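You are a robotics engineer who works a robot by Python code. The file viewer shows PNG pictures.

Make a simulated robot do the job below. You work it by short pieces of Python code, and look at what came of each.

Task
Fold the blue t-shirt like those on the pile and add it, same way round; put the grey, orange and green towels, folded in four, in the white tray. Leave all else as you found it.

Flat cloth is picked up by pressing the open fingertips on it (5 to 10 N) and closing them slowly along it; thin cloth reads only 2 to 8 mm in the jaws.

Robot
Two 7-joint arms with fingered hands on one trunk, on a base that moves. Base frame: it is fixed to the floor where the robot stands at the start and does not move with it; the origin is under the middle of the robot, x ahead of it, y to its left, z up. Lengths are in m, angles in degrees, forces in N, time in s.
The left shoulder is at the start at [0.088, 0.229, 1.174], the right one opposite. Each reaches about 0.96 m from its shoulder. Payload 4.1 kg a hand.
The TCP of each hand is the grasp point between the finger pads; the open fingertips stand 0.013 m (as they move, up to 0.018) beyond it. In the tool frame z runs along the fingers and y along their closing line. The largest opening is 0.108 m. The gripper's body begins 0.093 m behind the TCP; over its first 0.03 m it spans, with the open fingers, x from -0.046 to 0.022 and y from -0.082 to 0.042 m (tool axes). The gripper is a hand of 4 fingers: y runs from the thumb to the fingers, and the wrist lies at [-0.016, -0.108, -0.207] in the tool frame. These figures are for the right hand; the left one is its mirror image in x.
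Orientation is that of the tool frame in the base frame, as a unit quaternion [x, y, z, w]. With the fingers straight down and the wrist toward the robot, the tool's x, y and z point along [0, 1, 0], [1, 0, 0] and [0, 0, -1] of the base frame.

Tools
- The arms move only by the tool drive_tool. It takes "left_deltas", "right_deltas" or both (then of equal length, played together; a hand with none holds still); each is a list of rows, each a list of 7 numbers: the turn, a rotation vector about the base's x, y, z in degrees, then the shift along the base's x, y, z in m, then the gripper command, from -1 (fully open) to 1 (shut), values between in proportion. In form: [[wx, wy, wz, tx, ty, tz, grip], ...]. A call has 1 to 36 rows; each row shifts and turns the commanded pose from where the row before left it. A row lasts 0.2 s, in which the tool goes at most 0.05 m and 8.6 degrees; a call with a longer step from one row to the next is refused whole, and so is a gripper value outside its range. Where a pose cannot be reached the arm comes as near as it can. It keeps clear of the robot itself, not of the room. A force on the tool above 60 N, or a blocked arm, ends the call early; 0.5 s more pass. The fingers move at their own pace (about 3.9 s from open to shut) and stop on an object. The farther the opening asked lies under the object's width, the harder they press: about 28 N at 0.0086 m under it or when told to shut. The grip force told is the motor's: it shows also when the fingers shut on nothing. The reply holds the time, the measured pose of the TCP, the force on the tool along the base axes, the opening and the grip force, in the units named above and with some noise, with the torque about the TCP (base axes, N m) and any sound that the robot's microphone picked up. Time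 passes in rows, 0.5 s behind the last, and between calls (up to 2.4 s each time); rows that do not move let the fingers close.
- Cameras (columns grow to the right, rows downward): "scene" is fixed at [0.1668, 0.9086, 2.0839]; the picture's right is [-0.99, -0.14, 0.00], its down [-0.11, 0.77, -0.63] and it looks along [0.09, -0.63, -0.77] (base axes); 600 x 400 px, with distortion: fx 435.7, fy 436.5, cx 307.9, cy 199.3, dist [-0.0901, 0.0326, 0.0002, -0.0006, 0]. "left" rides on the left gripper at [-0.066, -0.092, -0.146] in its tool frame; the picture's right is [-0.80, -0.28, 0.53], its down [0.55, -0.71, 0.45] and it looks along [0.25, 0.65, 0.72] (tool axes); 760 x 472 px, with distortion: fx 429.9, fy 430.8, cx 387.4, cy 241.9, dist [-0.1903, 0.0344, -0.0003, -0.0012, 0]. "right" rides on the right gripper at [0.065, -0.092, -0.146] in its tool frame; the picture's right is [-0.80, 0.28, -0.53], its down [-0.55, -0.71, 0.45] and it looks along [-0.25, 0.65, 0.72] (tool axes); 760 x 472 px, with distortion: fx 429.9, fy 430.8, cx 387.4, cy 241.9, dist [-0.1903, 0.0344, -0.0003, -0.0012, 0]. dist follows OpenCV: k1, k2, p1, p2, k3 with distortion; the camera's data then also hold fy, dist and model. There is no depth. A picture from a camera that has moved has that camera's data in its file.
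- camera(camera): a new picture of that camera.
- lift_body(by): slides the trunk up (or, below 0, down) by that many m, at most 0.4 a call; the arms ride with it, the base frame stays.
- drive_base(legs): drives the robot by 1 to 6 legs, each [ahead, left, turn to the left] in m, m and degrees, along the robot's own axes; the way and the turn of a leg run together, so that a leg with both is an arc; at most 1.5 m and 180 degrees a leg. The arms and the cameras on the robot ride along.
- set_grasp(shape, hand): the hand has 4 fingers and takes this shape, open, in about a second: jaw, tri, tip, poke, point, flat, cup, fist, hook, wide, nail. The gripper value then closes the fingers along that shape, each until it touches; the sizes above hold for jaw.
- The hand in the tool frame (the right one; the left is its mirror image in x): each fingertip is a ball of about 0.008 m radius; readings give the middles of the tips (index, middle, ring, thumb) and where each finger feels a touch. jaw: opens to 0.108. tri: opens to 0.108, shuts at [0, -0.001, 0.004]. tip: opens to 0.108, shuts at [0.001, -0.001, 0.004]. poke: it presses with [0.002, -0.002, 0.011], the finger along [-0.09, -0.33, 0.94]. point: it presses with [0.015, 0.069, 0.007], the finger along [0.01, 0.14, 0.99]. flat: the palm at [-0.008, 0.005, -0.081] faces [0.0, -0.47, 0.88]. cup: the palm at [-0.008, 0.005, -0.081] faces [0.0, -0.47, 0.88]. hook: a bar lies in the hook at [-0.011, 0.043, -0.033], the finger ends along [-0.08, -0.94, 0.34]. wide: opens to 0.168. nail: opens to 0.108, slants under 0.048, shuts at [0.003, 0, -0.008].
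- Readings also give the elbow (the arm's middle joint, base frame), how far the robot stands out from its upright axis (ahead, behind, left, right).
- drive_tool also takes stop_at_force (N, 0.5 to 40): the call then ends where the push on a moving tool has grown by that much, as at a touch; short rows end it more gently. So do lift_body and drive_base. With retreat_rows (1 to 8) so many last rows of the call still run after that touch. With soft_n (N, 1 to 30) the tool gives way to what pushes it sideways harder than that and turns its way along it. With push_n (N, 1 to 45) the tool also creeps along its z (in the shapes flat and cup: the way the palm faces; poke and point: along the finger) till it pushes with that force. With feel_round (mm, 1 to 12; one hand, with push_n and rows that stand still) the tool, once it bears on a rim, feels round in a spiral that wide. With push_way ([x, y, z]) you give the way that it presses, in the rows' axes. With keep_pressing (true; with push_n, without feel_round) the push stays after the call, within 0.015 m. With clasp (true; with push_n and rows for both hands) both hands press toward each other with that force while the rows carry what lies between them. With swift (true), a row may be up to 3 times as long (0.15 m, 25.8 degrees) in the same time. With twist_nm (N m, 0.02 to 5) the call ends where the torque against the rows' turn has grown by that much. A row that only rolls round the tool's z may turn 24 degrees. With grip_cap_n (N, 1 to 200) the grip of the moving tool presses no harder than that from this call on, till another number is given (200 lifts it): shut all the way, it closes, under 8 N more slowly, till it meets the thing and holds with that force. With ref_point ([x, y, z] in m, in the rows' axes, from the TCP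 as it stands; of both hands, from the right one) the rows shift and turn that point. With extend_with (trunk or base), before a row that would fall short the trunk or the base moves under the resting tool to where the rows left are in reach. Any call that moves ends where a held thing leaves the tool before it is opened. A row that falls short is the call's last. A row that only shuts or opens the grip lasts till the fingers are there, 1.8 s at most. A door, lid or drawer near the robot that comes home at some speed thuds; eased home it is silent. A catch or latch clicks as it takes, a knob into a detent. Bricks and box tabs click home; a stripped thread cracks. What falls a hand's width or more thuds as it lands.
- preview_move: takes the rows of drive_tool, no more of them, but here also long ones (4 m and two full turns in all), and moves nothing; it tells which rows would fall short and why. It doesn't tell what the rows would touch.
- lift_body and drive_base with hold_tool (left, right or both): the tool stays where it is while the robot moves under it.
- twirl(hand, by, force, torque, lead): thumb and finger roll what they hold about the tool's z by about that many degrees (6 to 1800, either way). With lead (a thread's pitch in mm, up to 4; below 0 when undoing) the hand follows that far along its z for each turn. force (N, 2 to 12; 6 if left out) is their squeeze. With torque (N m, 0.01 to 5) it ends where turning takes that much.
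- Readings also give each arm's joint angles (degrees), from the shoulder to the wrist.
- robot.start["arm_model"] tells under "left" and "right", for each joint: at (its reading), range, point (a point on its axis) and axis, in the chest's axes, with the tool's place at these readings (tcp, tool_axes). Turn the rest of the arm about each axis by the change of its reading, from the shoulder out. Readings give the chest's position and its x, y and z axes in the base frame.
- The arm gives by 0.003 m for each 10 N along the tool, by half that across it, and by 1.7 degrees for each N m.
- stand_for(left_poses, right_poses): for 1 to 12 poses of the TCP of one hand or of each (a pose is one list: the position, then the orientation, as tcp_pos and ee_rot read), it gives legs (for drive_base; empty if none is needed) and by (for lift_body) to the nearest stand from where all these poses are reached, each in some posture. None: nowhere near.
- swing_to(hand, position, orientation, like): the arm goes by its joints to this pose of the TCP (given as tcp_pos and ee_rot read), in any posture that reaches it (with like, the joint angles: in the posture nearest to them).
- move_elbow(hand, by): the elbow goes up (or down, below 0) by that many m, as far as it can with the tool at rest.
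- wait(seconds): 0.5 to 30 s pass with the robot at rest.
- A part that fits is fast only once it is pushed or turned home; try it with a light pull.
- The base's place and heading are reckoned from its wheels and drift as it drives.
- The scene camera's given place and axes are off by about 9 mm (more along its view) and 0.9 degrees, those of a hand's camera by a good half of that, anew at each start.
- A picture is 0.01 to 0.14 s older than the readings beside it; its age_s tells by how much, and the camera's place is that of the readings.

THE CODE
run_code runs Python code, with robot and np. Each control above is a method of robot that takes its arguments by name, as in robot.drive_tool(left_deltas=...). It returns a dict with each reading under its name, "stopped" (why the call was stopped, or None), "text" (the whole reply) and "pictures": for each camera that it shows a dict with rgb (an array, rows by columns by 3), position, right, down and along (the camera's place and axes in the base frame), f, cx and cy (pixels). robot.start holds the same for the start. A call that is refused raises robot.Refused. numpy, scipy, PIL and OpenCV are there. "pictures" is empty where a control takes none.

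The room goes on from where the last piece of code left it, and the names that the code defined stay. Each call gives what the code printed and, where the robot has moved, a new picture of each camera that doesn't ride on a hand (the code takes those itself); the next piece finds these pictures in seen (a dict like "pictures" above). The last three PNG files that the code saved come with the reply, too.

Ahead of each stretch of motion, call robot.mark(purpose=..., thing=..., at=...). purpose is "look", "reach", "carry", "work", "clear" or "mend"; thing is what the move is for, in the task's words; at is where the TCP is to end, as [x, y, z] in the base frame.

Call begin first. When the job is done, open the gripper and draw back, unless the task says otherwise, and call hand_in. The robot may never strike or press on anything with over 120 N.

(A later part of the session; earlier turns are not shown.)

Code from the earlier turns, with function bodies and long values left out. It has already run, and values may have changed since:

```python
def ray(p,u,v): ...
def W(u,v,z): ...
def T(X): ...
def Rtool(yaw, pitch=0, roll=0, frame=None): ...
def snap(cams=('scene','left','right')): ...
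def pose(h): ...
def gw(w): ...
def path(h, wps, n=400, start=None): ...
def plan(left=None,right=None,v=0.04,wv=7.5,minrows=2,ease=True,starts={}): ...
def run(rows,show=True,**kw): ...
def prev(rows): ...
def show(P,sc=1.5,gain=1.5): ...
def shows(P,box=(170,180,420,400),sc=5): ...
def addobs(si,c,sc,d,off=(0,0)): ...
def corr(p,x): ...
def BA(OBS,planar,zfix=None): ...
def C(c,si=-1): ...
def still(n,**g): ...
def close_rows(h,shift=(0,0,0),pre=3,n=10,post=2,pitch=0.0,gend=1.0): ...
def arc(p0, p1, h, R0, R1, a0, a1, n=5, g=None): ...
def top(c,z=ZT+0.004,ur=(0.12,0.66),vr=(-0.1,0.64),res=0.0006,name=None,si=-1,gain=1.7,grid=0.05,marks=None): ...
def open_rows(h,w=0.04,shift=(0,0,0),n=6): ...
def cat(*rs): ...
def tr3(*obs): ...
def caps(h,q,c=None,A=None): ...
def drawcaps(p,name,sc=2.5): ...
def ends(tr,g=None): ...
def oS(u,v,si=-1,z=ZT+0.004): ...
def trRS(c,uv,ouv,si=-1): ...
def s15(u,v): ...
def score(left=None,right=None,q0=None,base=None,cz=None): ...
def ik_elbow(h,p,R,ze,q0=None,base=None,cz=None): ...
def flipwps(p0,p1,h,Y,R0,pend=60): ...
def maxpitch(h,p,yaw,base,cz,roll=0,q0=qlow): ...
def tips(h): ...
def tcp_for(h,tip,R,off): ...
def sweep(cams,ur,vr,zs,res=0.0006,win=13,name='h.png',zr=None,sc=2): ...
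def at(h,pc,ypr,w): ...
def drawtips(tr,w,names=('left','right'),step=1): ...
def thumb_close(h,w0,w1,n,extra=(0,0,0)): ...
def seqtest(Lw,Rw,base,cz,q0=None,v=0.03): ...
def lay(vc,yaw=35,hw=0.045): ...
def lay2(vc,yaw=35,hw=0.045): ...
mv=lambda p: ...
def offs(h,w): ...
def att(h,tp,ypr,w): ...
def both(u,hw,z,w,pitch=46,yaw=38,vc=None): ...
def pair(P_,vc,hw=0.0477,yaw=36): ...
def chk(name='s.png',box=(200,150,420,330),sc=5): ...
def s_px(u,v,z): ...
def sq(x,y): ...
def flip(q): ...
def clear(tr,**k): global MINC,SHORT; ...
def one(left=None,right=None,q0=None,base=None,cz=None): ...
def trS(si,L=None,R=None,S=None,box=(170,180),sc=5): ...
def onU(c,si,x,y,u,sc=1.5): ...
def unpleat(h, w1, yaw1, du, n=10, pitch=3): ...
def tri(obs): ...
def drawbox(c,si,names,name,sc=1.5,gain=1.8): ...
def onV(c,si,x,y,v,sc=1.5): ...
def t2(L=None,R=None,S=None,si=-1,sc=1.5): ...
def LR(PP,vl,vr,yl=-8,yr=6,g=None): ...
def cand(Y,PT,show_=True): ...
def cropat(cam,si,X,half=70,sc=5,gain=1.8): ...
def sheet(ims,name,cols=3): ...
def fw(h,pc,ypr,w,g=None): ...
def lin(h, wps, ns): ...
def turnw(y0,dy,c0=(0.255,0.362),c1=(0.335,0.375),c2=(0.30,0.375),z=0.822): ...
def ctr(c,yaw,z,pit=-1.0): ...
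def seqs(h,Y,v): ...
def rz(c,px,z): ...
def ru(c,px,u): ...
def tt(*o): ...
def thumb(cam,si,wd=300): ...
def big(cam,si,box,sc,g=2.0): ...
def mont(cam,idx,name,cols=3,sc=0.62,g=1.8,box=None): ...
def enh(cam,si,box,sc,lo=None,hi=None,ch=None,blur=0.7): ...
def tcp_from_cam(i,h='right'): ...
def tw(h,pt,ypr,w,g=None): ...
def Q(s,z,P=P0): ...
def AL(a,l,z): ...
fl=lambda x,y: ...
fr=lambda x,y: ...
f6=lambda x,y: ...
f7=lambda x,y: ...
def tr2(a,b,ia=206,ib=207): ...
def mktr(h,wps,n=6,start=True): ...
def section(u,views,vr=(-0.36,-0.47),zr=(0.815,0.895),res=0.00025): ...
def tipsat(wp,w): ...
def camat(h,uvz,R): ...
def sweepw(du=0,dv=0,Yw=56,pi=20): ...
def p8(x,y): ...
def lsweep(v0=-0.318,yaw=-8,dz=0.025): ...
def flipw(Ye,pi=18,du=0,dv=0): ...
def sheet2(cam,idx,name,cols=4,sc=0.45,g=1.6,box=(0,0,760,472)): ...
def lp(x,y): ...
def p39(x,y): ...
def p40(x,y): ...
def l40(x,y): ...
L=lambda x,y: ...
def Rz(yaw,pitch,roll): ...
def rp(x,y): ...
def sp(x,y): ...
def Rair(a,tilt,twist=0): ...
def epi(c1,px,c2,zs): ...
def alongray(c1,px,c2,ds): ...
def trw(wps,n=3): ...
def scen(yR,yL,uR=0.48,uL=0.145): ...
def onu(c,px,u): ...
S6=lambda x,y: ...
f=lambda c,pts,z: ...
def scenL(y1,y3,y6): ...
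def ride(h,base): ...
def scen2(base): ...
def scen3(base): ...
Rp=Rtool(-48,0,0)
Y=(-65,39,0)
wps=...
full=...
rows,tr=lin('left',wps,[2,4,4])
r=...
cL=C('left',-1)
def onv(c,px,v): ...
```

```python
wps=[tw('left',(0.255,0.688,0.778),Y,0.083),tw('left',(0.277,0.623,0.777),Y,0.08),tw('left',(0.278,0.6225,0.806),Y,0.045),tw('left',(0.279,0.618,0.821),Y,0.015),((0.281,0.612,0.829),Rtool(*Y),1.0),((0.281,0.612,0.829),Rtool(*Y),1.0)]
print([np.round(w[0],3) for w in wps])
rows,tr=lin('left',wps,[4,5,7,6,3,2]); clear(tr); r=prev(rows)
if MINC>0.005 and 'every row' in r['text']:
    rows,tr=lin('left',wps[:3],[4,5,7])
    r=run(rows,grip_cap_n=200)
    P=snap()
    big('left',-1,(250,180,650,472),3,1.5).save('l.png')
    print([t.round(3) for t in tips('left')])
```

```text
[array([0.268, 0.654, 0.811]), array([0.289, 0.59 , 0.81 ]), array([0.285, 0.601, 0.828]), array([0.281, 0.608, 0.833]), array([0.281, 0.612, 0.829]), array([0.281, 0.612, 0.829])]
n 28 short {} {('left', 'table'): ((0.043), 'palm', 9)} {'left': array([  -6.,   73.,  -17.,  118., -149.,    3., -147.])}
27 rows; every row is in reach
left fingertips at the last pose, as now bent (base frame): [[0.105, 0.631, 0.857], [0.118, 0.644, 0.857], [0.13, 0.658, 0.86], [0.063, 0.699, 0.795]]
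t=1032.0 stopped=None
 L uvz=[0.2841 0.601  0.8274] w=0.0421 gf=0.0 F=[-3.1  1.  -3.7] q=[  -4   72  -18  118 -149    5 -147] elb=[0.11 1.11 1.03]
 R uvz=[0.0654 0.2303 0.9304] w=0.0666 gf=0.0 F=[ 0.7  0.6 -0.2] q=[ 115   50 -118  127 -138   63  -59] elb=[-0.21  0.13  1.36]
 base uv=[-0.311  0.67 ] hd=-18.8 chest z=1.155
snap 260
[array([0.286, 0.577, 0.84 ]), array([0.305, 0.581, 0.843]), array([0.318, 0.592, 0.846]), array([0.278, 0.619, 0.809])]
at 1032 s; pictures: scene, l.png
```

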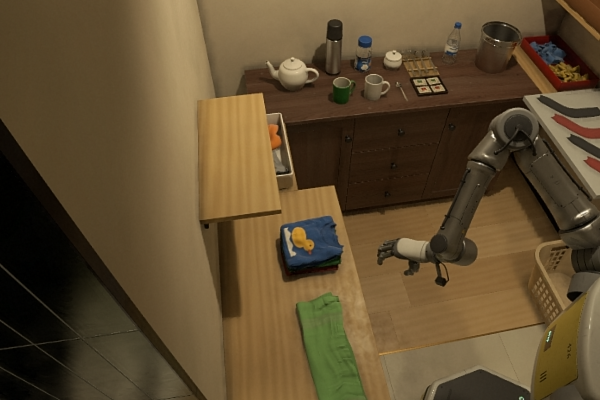

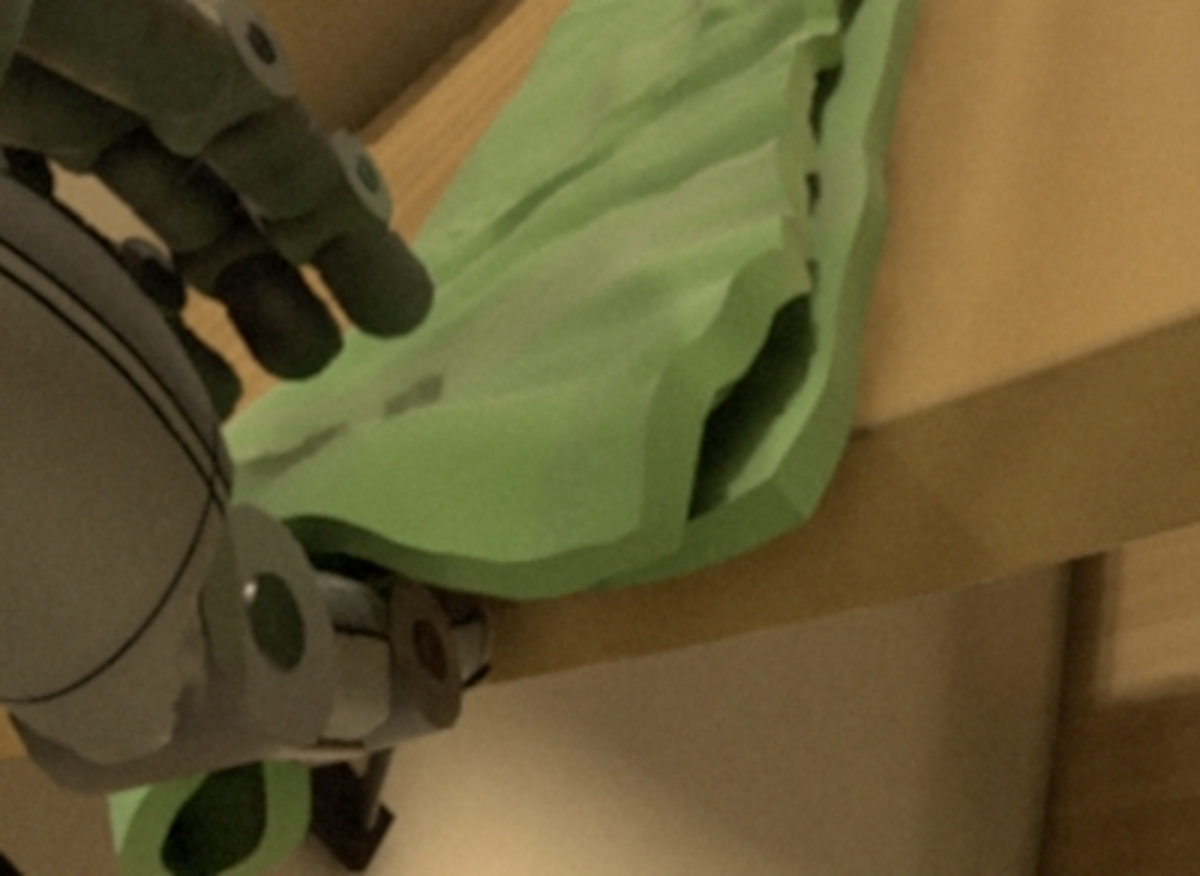

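```python
wps=[tw('left',(0.278,0.621,0.823),Y,0.03),tw('left',(0.281,0.611,0.825),Y,0.012),((0.284,0.606,0.832),Rtool(*Y),1.0),((0.284,0.606,0.832),Rtool(*Y),1.0)]
rows,tr=lin('left',wps,[3,4,3,3])
r=run(rows,grip_cap_n=200)
P=snap()
big('left',-1,(250,180,650,472),3,1.5).save('l.png')
top('right',z=0.822,ur=(0.13,0.45),vr=(0.15,0.5),res=0.0005,name='r.png',gain=1.5)
top('scene',z=0.822,ur=(0.13,0.45),vr=(0.15,0.6),res=0.0005,name='s.png',gain=1.4)
print([t.round(3) for t in tips('left')])
```

```text
t=1035.4 stopped=None
 L uvz=[0.2841 0.6068 0.833 ] w=0.0007 gf=12.4 F=[-2.4  2.6  0.2] q=[  -5   73  -17  119 -148    4 -147] elb=[0.11 1.11 1.03]
 R uvz=[0.0654 0.2307 0.9306] w=0.0666 gf=0.1 F=[ 0.6  0.7 -0.1] q=[ 115   50 -118  127 -138   63  -59] elb=[-0.21  0.13  1.36]
 base uv=[-0.311  0.67 ] hd=-18.8 chest z=1.155
snap 261
[array([0.277, 0.6  , 0.83 ]), array([0.295, 0.607, 0.832]), array([0.309, 0.618, 0.833]), array([0.28 , 0.616, 0.821])]
at 1035 s; pictures: scene, l.png, r.png, s.png
```

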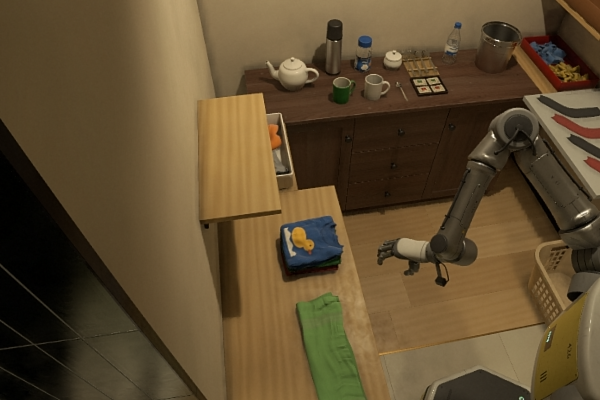

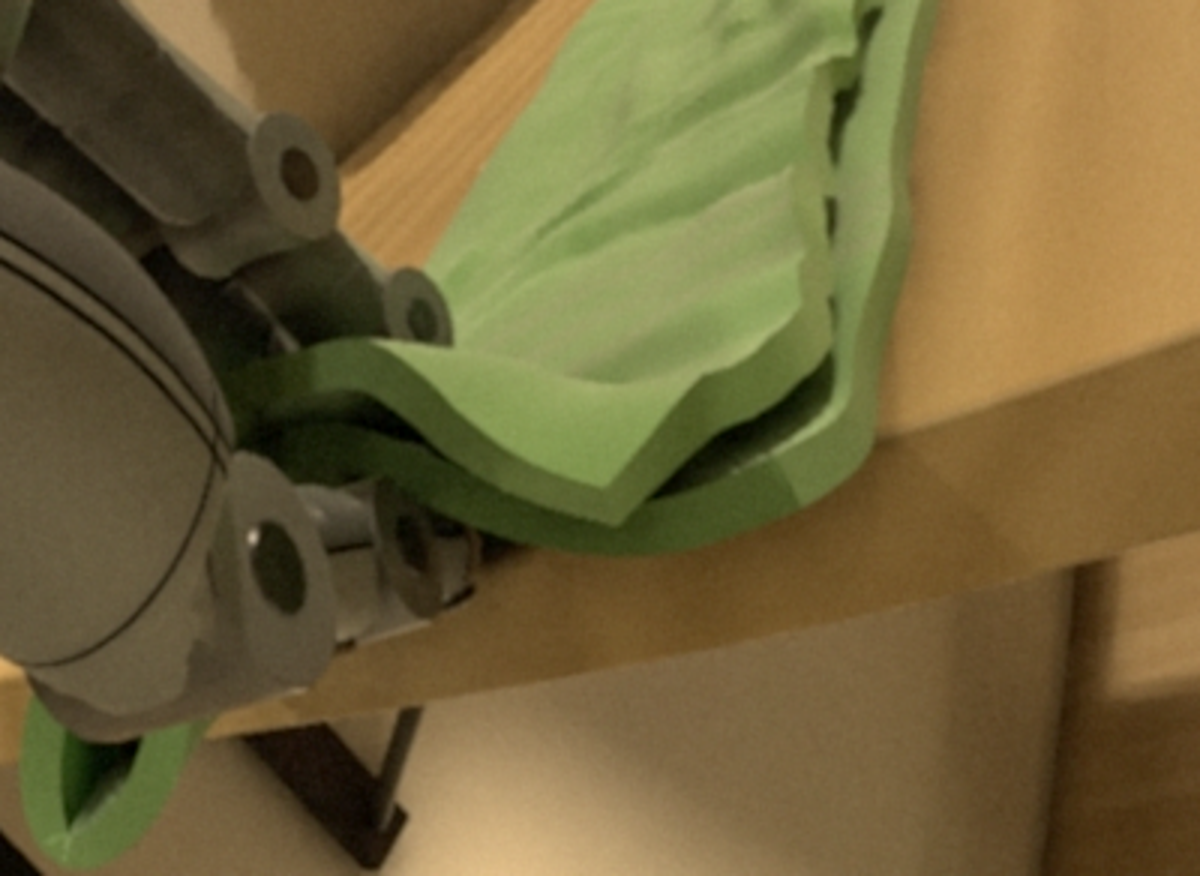

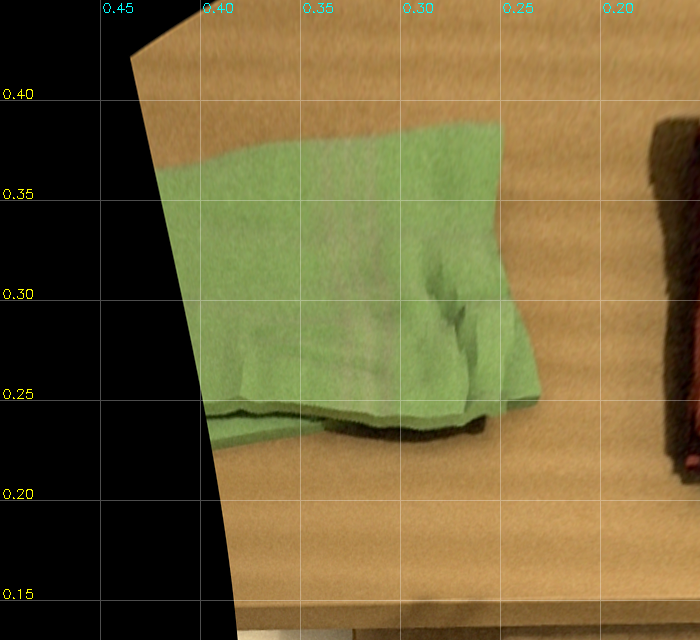

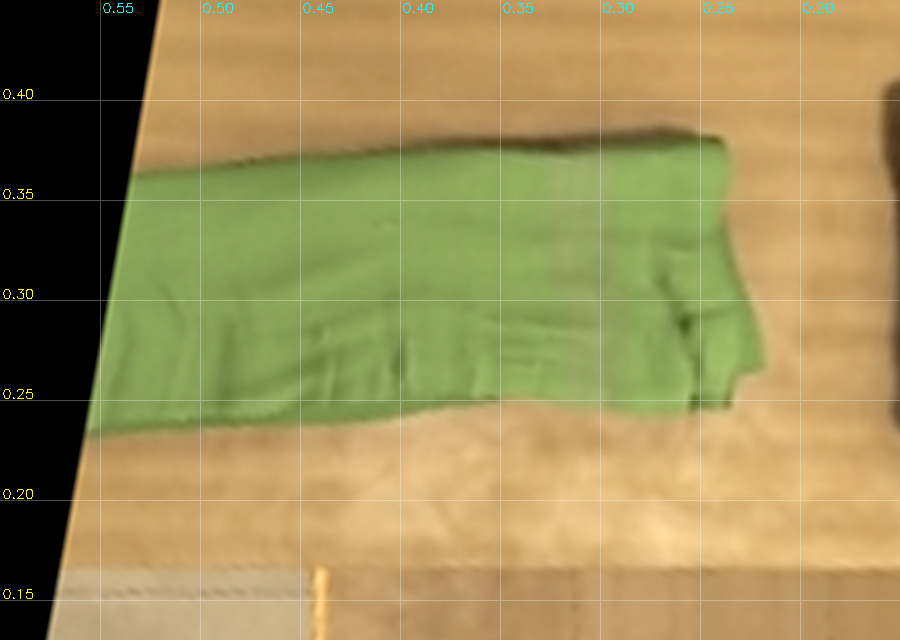

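```python
ax=np.array([np.cos(np.radians(-84.6)),np.sin(np.radians(-84.6))]);p0=np.array([0.283,0.607])
def fp(s,h,ypr,g=1.0): return ((*(p0+ax*s),h),Rtool(*ypr),g)
FW=[fp(0.0,0.833,Y),fp(0.045,0.882,(-69,30,4)),fp(0.11,0.94,(-74,21,9)),fp(0.175,0.978,(-79,13,14)),fp(0.24,0.947,(-82,7,17)),fp(0.30,0.885,(-84,3,19)),fp(0.336,0.846,(-84,0,19)),fp(0.385,0.848,(-84,0,17),gw(0.035)),fp(0.40,0.92,(-78,5,12),gw(0.05))]
rows,tr=lin('left',FW,[2,4,4,4,4,4,3,4,4]); clear(tr); r=prev(rows)
```

```text
n 34 short {} {('left', 'pile'): ((0.05), 'palm', 29)} {'left': array([  96.,   34., -102.,   64.,  -89.,   30., -168.])}
33 rows; left hand would fall short: row 29 (row 29: joint 7 at its end (1 is at the shoulder); short by 0.005 m and 0.0 degrees; another posture of the arm reaches the last pose; with extend_with the robot looks for a place from which the rows are in reach)
left fingertips at the last pose, as now bent (base frame): [[0.236, 0.289, 0.913], [0.254, 0.297, 0.917], [0.266, 0.307, 0.925], [0.237, 0.307, 0.915]]
at 1035 s; pictures: scene
```

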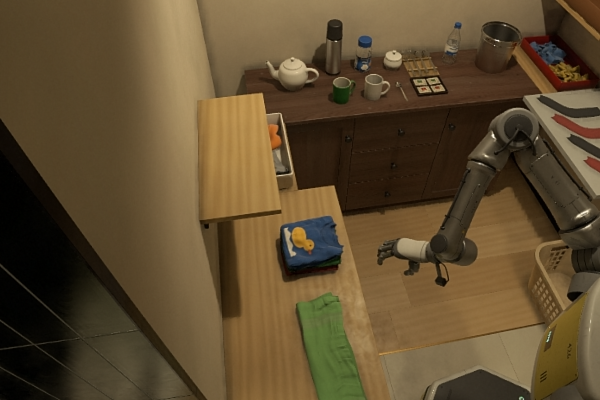

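```python
FW=[fp(0.0,0.833,Y),fp(0.045,0.882,(-69,30,4)),fp(0.11,0.94,(-73,21,9)),fp(0.175,0.978,(-77,13,14)),fp(0.24,0.947,(-80,8,17)),fp(0.298,0.887,(-81,5,19))]
rows,tr=lin('left',FW,[3,4,4,4,4,4]); clear(tr); r=prev(rows)
if MINC>0.01 and 'every row' in r['text']:
    robot.mark(purpose='work',thing='green towel',at=list(map(float,W(*fp(0.336,0.846,Y)[0]))))
    r=run(rows,grip_cap_n=200)
    P=snap()
    big('scene',-1,(260,240,420,400),6,1.5).save('a.png')
    show(P)
```

```text
n 24 short {} {} {'left': array([  63.,   43.,  -54.,   89., -130.,   59., -171.])}
23 rows; every row is in reach
left fingertips at the last pose, as now bent (base frame): [[0.196, 0.384, 0.879], [0.214, 0.391, 0.886], [0.226, 0.4, 0.895], [0.197, 0.402, 0.882]]
t=1041.3 stopped=None
 L uvz=[0.311  0.3088 0.8859] w=0.0000 gf=12.5 F=[-1.1 -0.1 -1.7] q=[  71   46  -66   90 -127   53 -163] elb=[0.28 0.76 1.12]
 R uvz=[0.0651 0.2297 0.9303] w=0.0666 gf=0.1 F=[ 1.  -0.2  0. ] q=[ 115   50 -118  127 -138   63  -59] elb=[-0.21  0.13  1.36]
 base uv=[-0.311  0.67 ] hd=-18.8 chest z=1.155
snap 262
at 1042 s; pictures: scene, a.png, l.png, r.png
```

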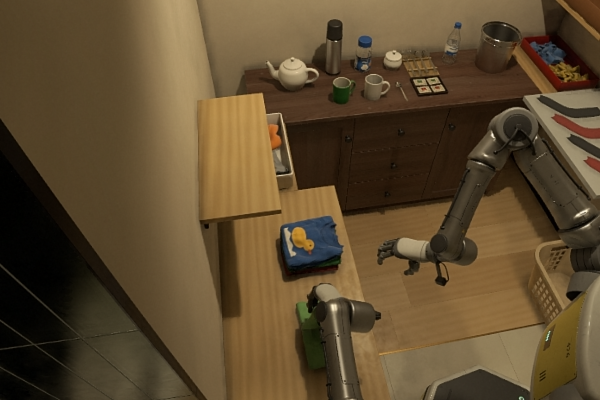

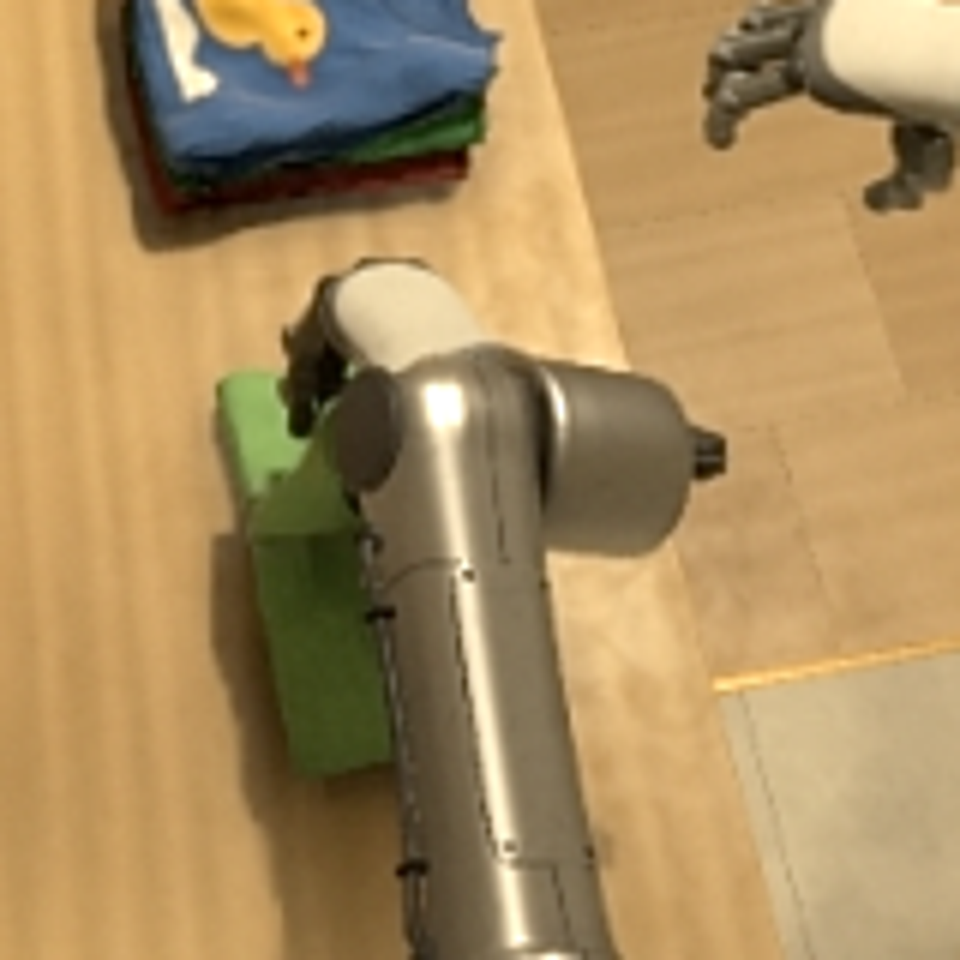

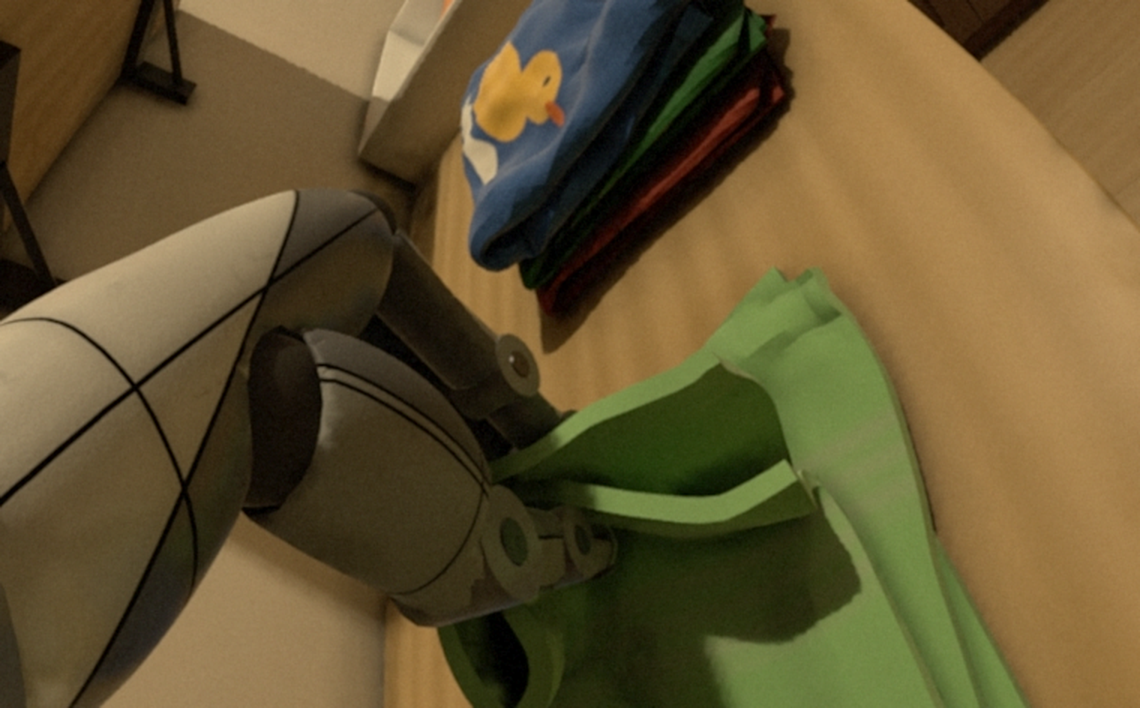

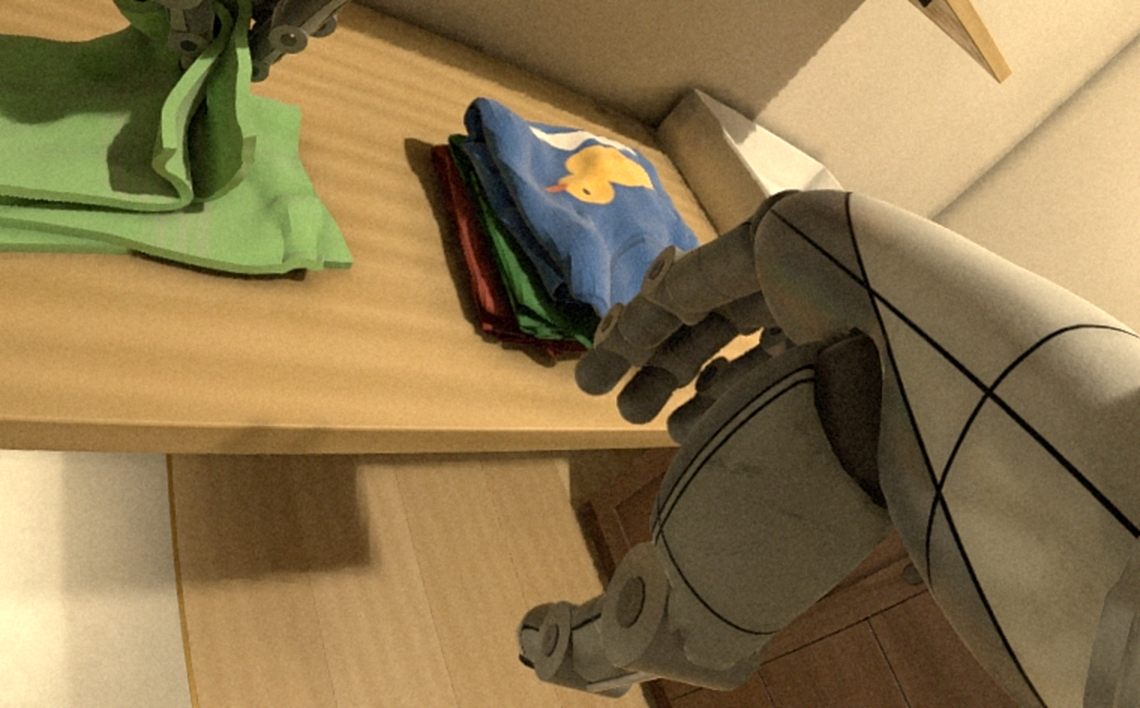

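```python
cR=C('right',-1);cL=C('left',-1);cS=C('scene',-1)
print('R lower hem',f(cR,[(0,245),(130,250)],0.818),'2nd',f(cR,[(20,208),(130,238),(230,262)],0.823),'upper hem',f(cR,[(0,187),(90,197),(170,200)],0.834))
print('L upper hem',f(cL,[(940,705),(880,590)],0.834),'2nd',f(cL,[(975,705),(935,560)],0.824),'lower',f(cL,[(1030,705),(940,540)],0.818))
print('S spine side',[tuple(rz(cS,S6(x,y),0.832).round(3)[:2].tolist()) for x,y in [(255,545),(295,770),(390,762)]],[tuple(rz(cS,S6(x,y),0.824).round(3)[:2].tolist()) for x,y in [(222,385),(248,500)]])
print('corner1',tri([('left',-1,720/1.5,362/1.5),('right',-1,250/1.5,150/1.5)]),'corner2',tri([('left',-1,795/1.5,470/1.5),('right',-1,163/1.5,160/1.5)]))
big('right',-1,(0,0,260,200),4.5,1.5).save('r.png')
big('left',-1,(250,200,700,472),2.6,1.9).save('l.png')
big('scene',-1,(285,285,345,380),10,1.7).save('a.png')
```

```text
R lower hem [(0.233, 0.395), (0.24, 0.34)] 2nd [(0.251, 0.39), (0.243, 0.341), (0.237, 0.295)] upper hem [(0.25, 0.398), (0.253, 0.361), (0.261, 0.325)]
L upper hem [(0.25, 0.383), (0.256, 0.352)] 2nd [(0.246, 0.385), (0.243, 0.348)] lower [(0.235, 0.389), (0.242, 0.342)]
S spine side [(0.375, 0.335), (0.374, 0.449), (0.328, 0.453)] [(0.377, 0.243), (0.374, 0.308)]
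corner1 (array([0.254, 0.298, 0.878]), [0.0018, 0.0018]) corner2 (array([0.248, 0.331, 0.869]), [0.0035, 0.0035])
at 1042 s; pictures: r.png, l.png, a.png
```

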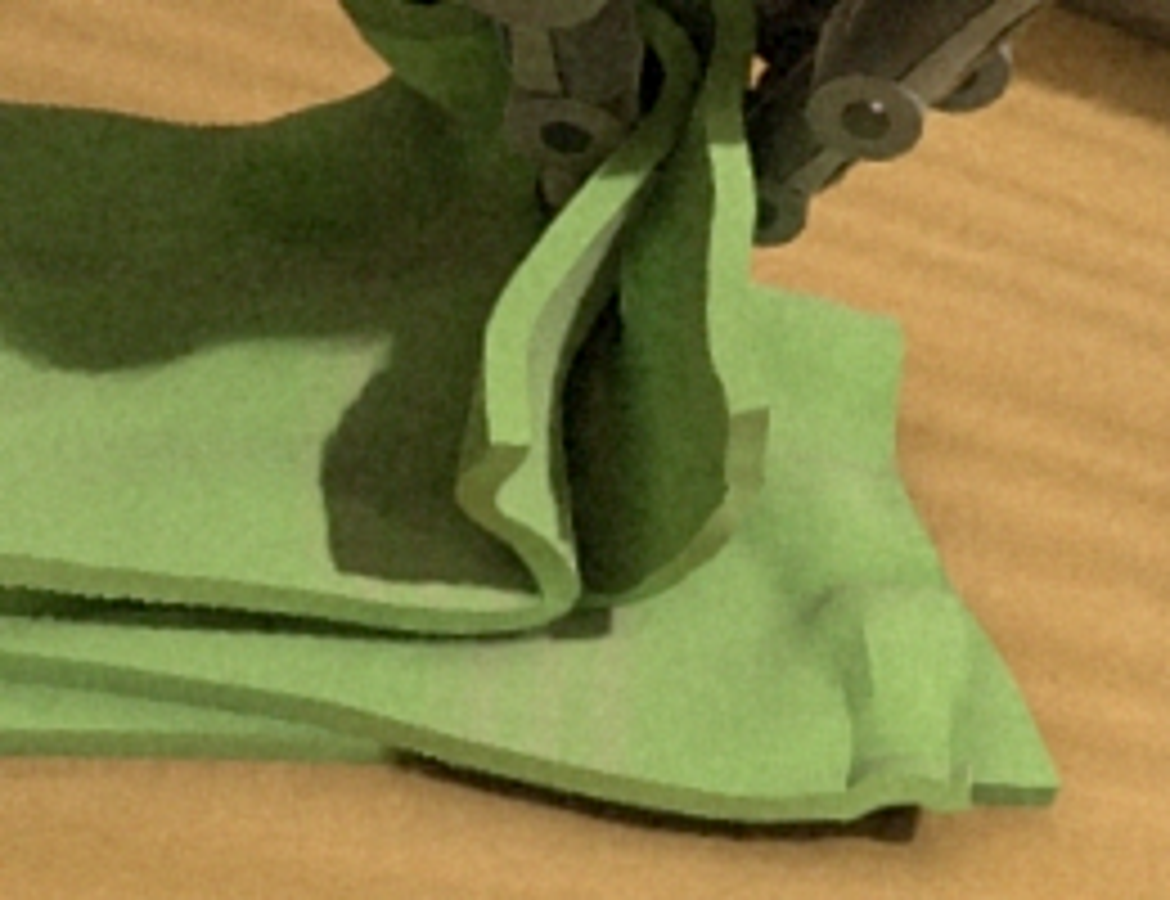

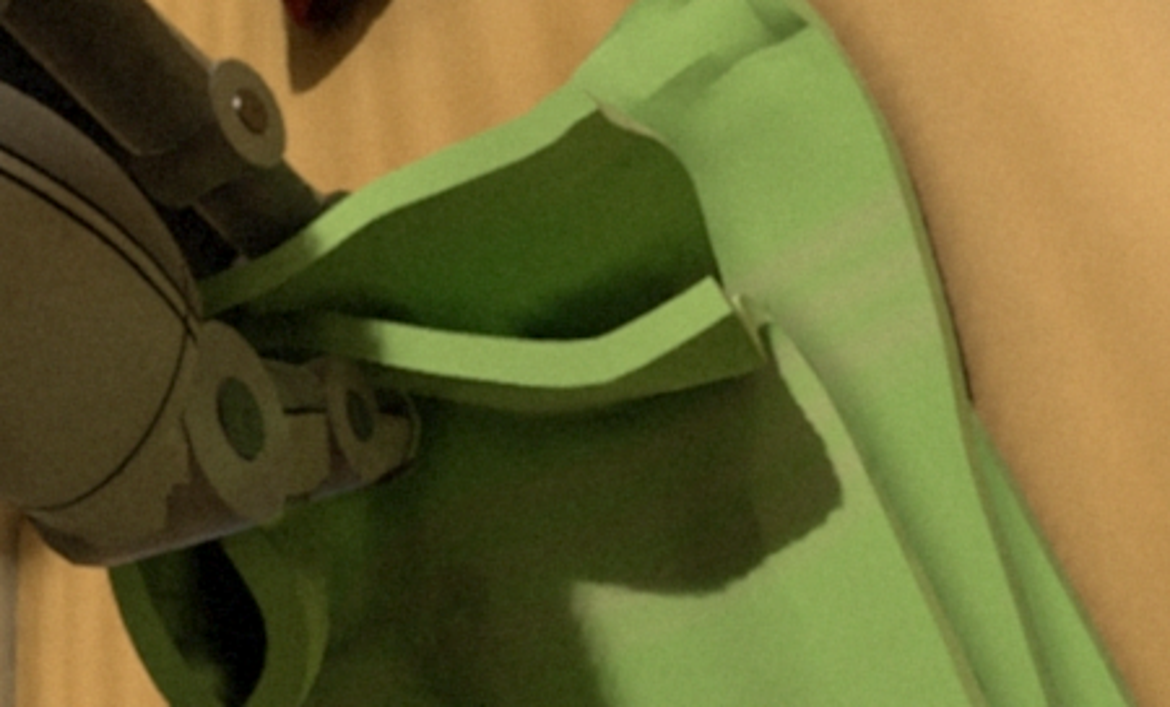

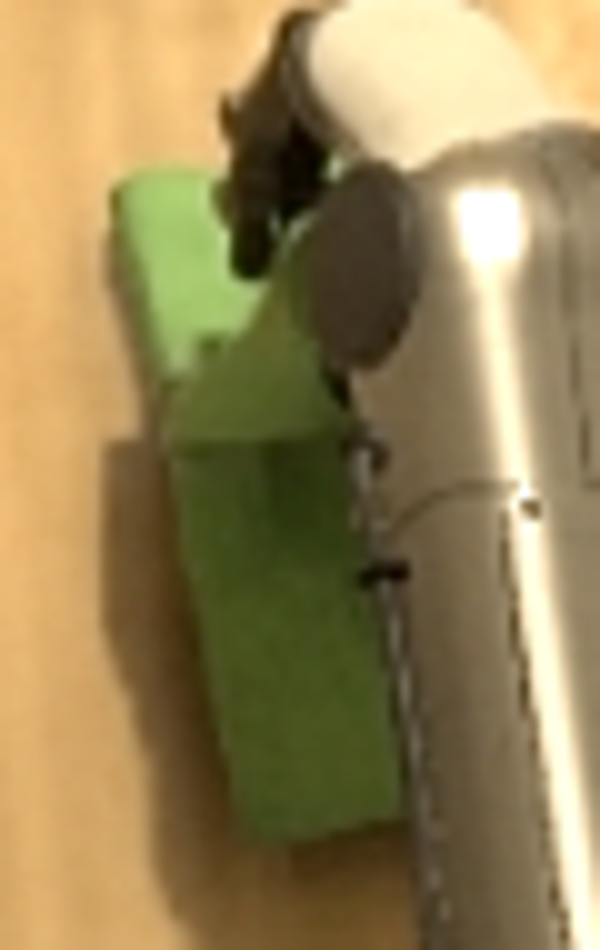

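```python
for ypr in [(-80,-12,19),(-76,-12,19),(-76,-20,19),(-72,-20,22)]:
    wps=[((0.310,0.285,0.862),Rtool(ypr[0],ypr[1]/2,ypr[2]),1.0),((0.311,0.268,0.848),Rtool(*ypr),1.0),tw('left',(0.315,0.268,0.848),(ypr[0],ypr[1]/2,ypr[2]),0.03),tw('left',(0.32,0.24,0.846),(ypr[0]+4,0,15),0.03),((0.31,0.22,0.92),Rtool(-66,5,12),gw(0.05))]
    rows,tr=lin('left',wps,[3,3,4,3,4]); print(ypr); clear(tr); r=prev(rows)
```

```text
(-80, -12, 19)
n 18 short {} {('left', 'pile'): ((0.044), 'palm', 13)} {'left': array([ 102.,   32., -107.,   70., -102.,   36., -139.])}
17 rows; every row is in reach
left fingertips at the last pose, as now bent (base frame): [[0.224, 0.298, 0.915], [0.237, 0.309, 0.917], [0.248, 0.321, 0.926], [0.22, 0.315, 0.915]]
(-76, -12, 19)
n 18 short {} {('left', 'pile'): ((0.043), 'palm', 13)} {'left': array([  82.,   34.,  -72.,   71., -122.,   56., -150.])}
17 rows; every row is in reach
left fingertips at the last pose, as now bent (base frame): [[0.224, 0.299, 0.915], [0.237, 0.309, 0.917], [0.248, 0.321, 0.926], [0.22, 0.315, 0.915]]
(-76, -20, 19)
n 18 short {'left': ((0.004), (2.5), 6)} {('left', 'pile'): ((0.043), 'palm', 13)} {'left': array([ 100.,   33., -104.,   70., -104.,   38., -140.])}
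17 rows; left hand would fall short: row 6 (row 6: joint 7 at its end (1 is at the shoulder); short by 0.007 m and 3.0 degrees; another posture of the arm reaches the last pose; with extend_with the robot looks for a place from which the rows are in reach)
left fingertips at the last pose, as now bent (base frame): [[0.224, 0.298, 0.915], [0.237, 0.309, 0.917], [0.248, 0.321, 0.926], [0.22, 0.315, 0.915]]
(-72, -20, 22)
n 18 short {} {('left', 'pile'): ((0.043), 'palm', 13)} {'left': array([  99.,   33., -102.,   70., -105.,   39., -140.])}
17 rows; every row is in reach
left fingertips at the last pose, as now bent (base frame): [[0.224, 0.299, 0.914], [0.237, 0.309, 0.917], [0.249, 0.321, 0.925], [0.22, 0.315, 0.915]]
at 1042 s; pictures: scene
```

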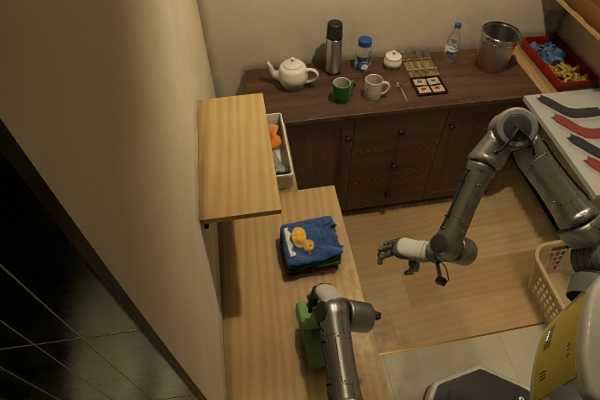

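```python
ypr=(-81,-12,19)
wps=[((0.310,0.285,0.863),Rtool(-81,-5,19),1.0),((0.311,0.270,0.848),Rtool(*ypr),1.0)]
rows,tr=lin('left',wps,[3,3]); clear(tr); r=prev(rows)
if MINC>0.01 and 'every row' in r['text']:
    r=run(rows,grip_cap_n=200)
    P=snap()
    big('right',-1,(0,0,280,200),4.2,1.5).save('r.png')
    big('left',-1,(250,130,760,472),2.3,1.9).save('l.png')
    big('scene',-1,(280,270,380,380),9,1.6).save('a.png')
    print([t.round(3) for t in tips('left')])
```

```text
n 7 short {} {} {'left': array([  96.,   31., -109.,   66.,  -90.,   40., -171.])}
6 rows; every row is in reach
left fingertips at the last pose, as now bent (base frame): [[0.208, 0.35, 0.842], [0.224, 0.355, 0.846], [0.238, 0.361, 0.857], [0.209, 0.366, 0.848]]
t=1044.3 stopped=None
 L uvz=[0.3113 0.2709 0.8494] w=0.0000 gf=12.3 F=[-0.2 -0.1 -0.4] q=[  92   33 -100   67  -97   45 -172] elb=[0.24 0.64 1.21]
 R uvz=[0.0651 0.2296 0.9302] w=0.0666 gf=0.1 F=[ 1.3  0.2 -0.5] q=[ 115   50 -118  128 -138   63  -59] elb=[-0.21  0.13  1.36]
 base uv=[-0.311  0.67 ] hd=-18.8 chest z=1.155
snap 263
[array([0.306, 0.271, 0.843]), array([0.321, 0.273, 0.849]), array([0.337, 0.273, 0.858]), array([0.311, 0.286, 0.849])]
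at 1044 s; pictures: scene, r.png, l.png, a.png
```

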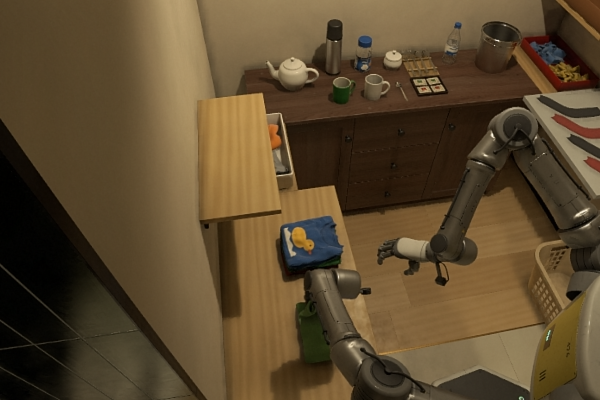

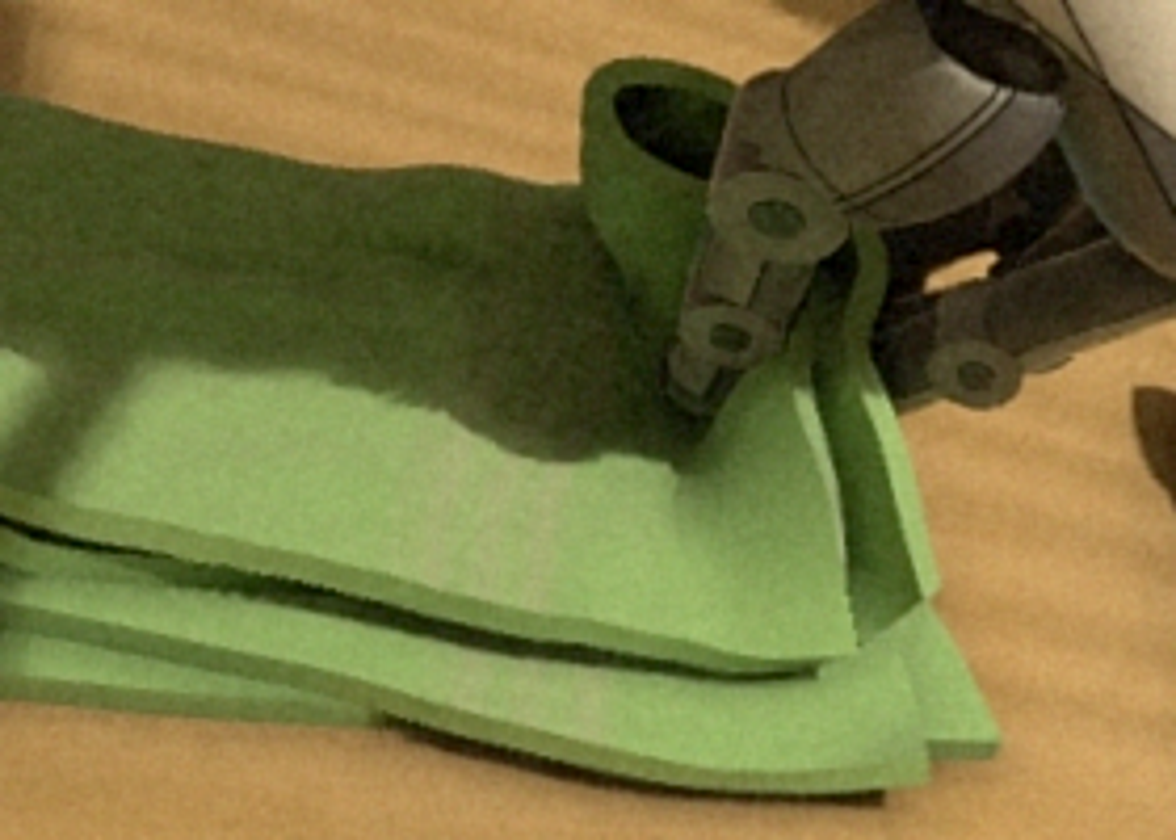

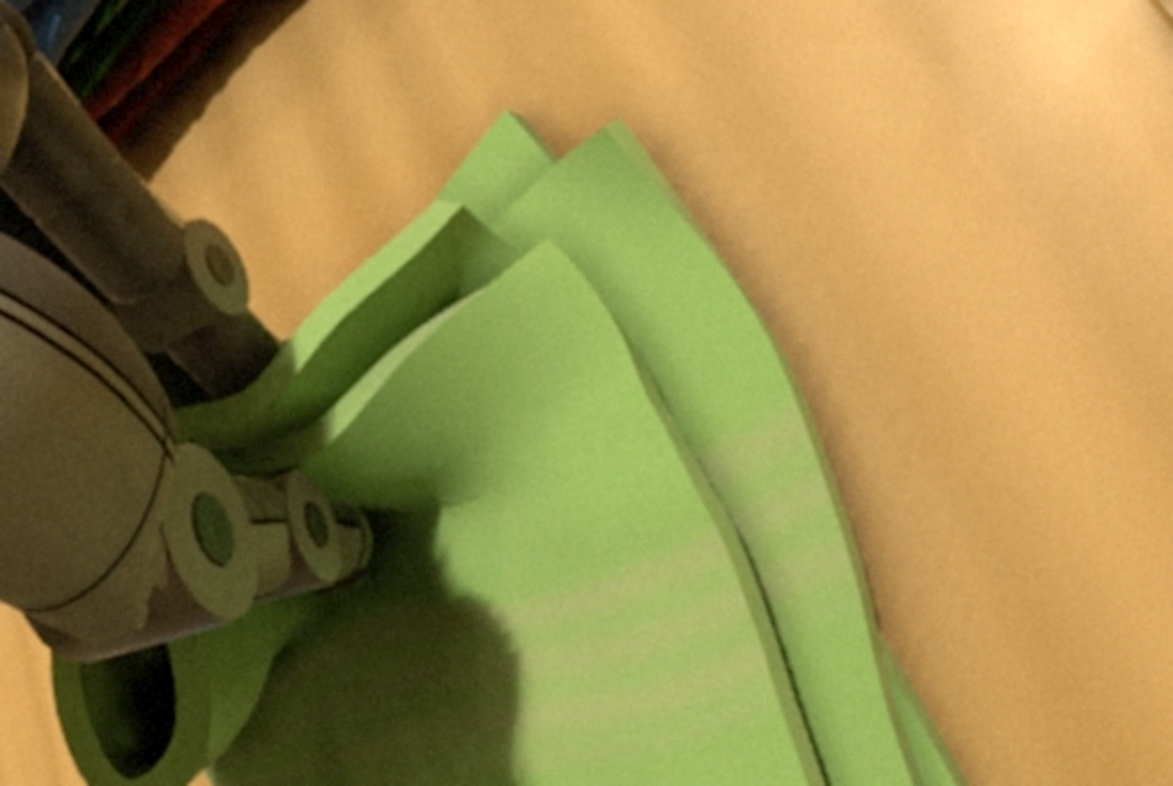

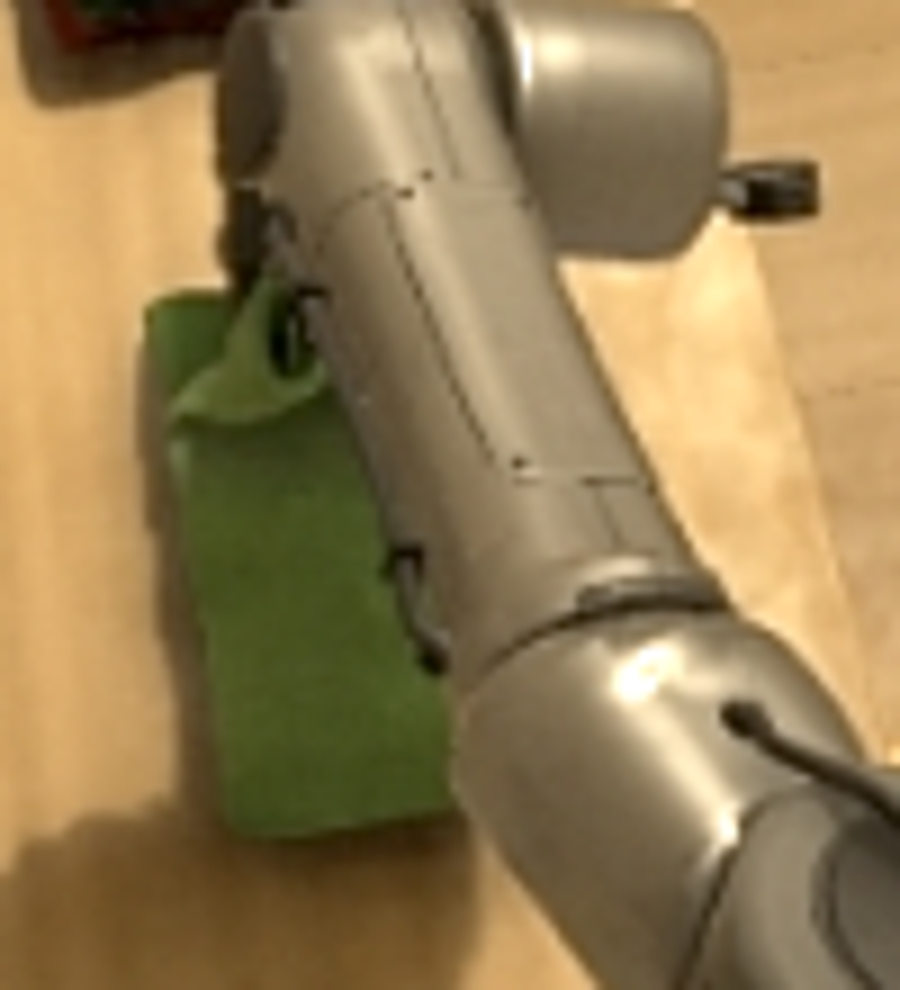

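```python
wps=[((0.306,0.264,0.849),Rtool(-80,-11,19),1.0),tw('left',(0.312,0.276,0.846),(-79,-7,18),0.03),tw('left',(0.326,0.252,0.843),(-76,0,15),0.034),tw('left',(0.332,0.232,0.846),(-72,4,12),0.04),((0.315,0.23,0.90),Rtool(-64,8,8),gw(0.05))]
print([np.round(w[0],3) for w in wps])
rows,tr=lin('left',wps,[2,6,4,3,4]); clear(tr); r=prev(rows)
if MINC>0.01 and 'every row' in r['text']:
    robot.mark(purpose='clear',thing='green towel',at=list(map(float,W(0.315,0.23,0.90))))
    r=run(rows,grip_cap_n=200)
    P=snap()
    big('right',-1,(0,0,280,200),4.2,1.5).save('r.png')
    big('left',-1,(250,130,760,472),2.3,1.9).save('l.png')
    big('scene',-1,(280,270,380,380),9,1.6).save('a.png')
    print([t.round(3) for t in tips('left')])
```

```text
[array([0.306, 0.264, 0.849]), array([0.313, 0.253, 0.845]), array([0.328, 0.227, 0.845]), array([0.337, 0.204, 0.85 ]), array([0.315, 0.23 , 0.9  ])]
n 20 short {} {('left', 'pile'): ((0.042), 'palm', 15)} {'left': array([ 100.,   35., -108.,   73., -109.,   32., -130.])}
19 rows; every row is in reach
left fingertips at the last pose, as now bent (base frame): [[0.223, 0.309, 0.896], [0.238, 0.321, 0.898], [0.249, 0.333, 0.904], [0.22, 0.326, 0.894]]
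t=1049.6 stopped=None
 L uvz=[0.3145 0.2303 0.9   ] w=0.0491 gf=0.1 F=[-0.6 -0.7 -1. ] q=[  94   37  -97   74 -114   38 -133] elb=[0.25 0.65 1.23]
 R uvz=[0.0649 0.2293 0.9302] w=0.0666 gf=0.0 F=[ 1.   0.  -0.5] q=[ 115   50 -118  128 -138   63  -59] elb=[-0.21  0.13  1.36]
 base uv=[-0.311  0.67 ] hd=-18.8 chest z=1.155
snap 264
[array([0.321, 0.196, 0.9  ]), array([0.339, 0.205, 0.902]), array([0.354, 0.213, 0.908]), array([0.303, 0.261, 0.892])]
at 1050 s; pictures: scene, r.png, l.png, a.png
```

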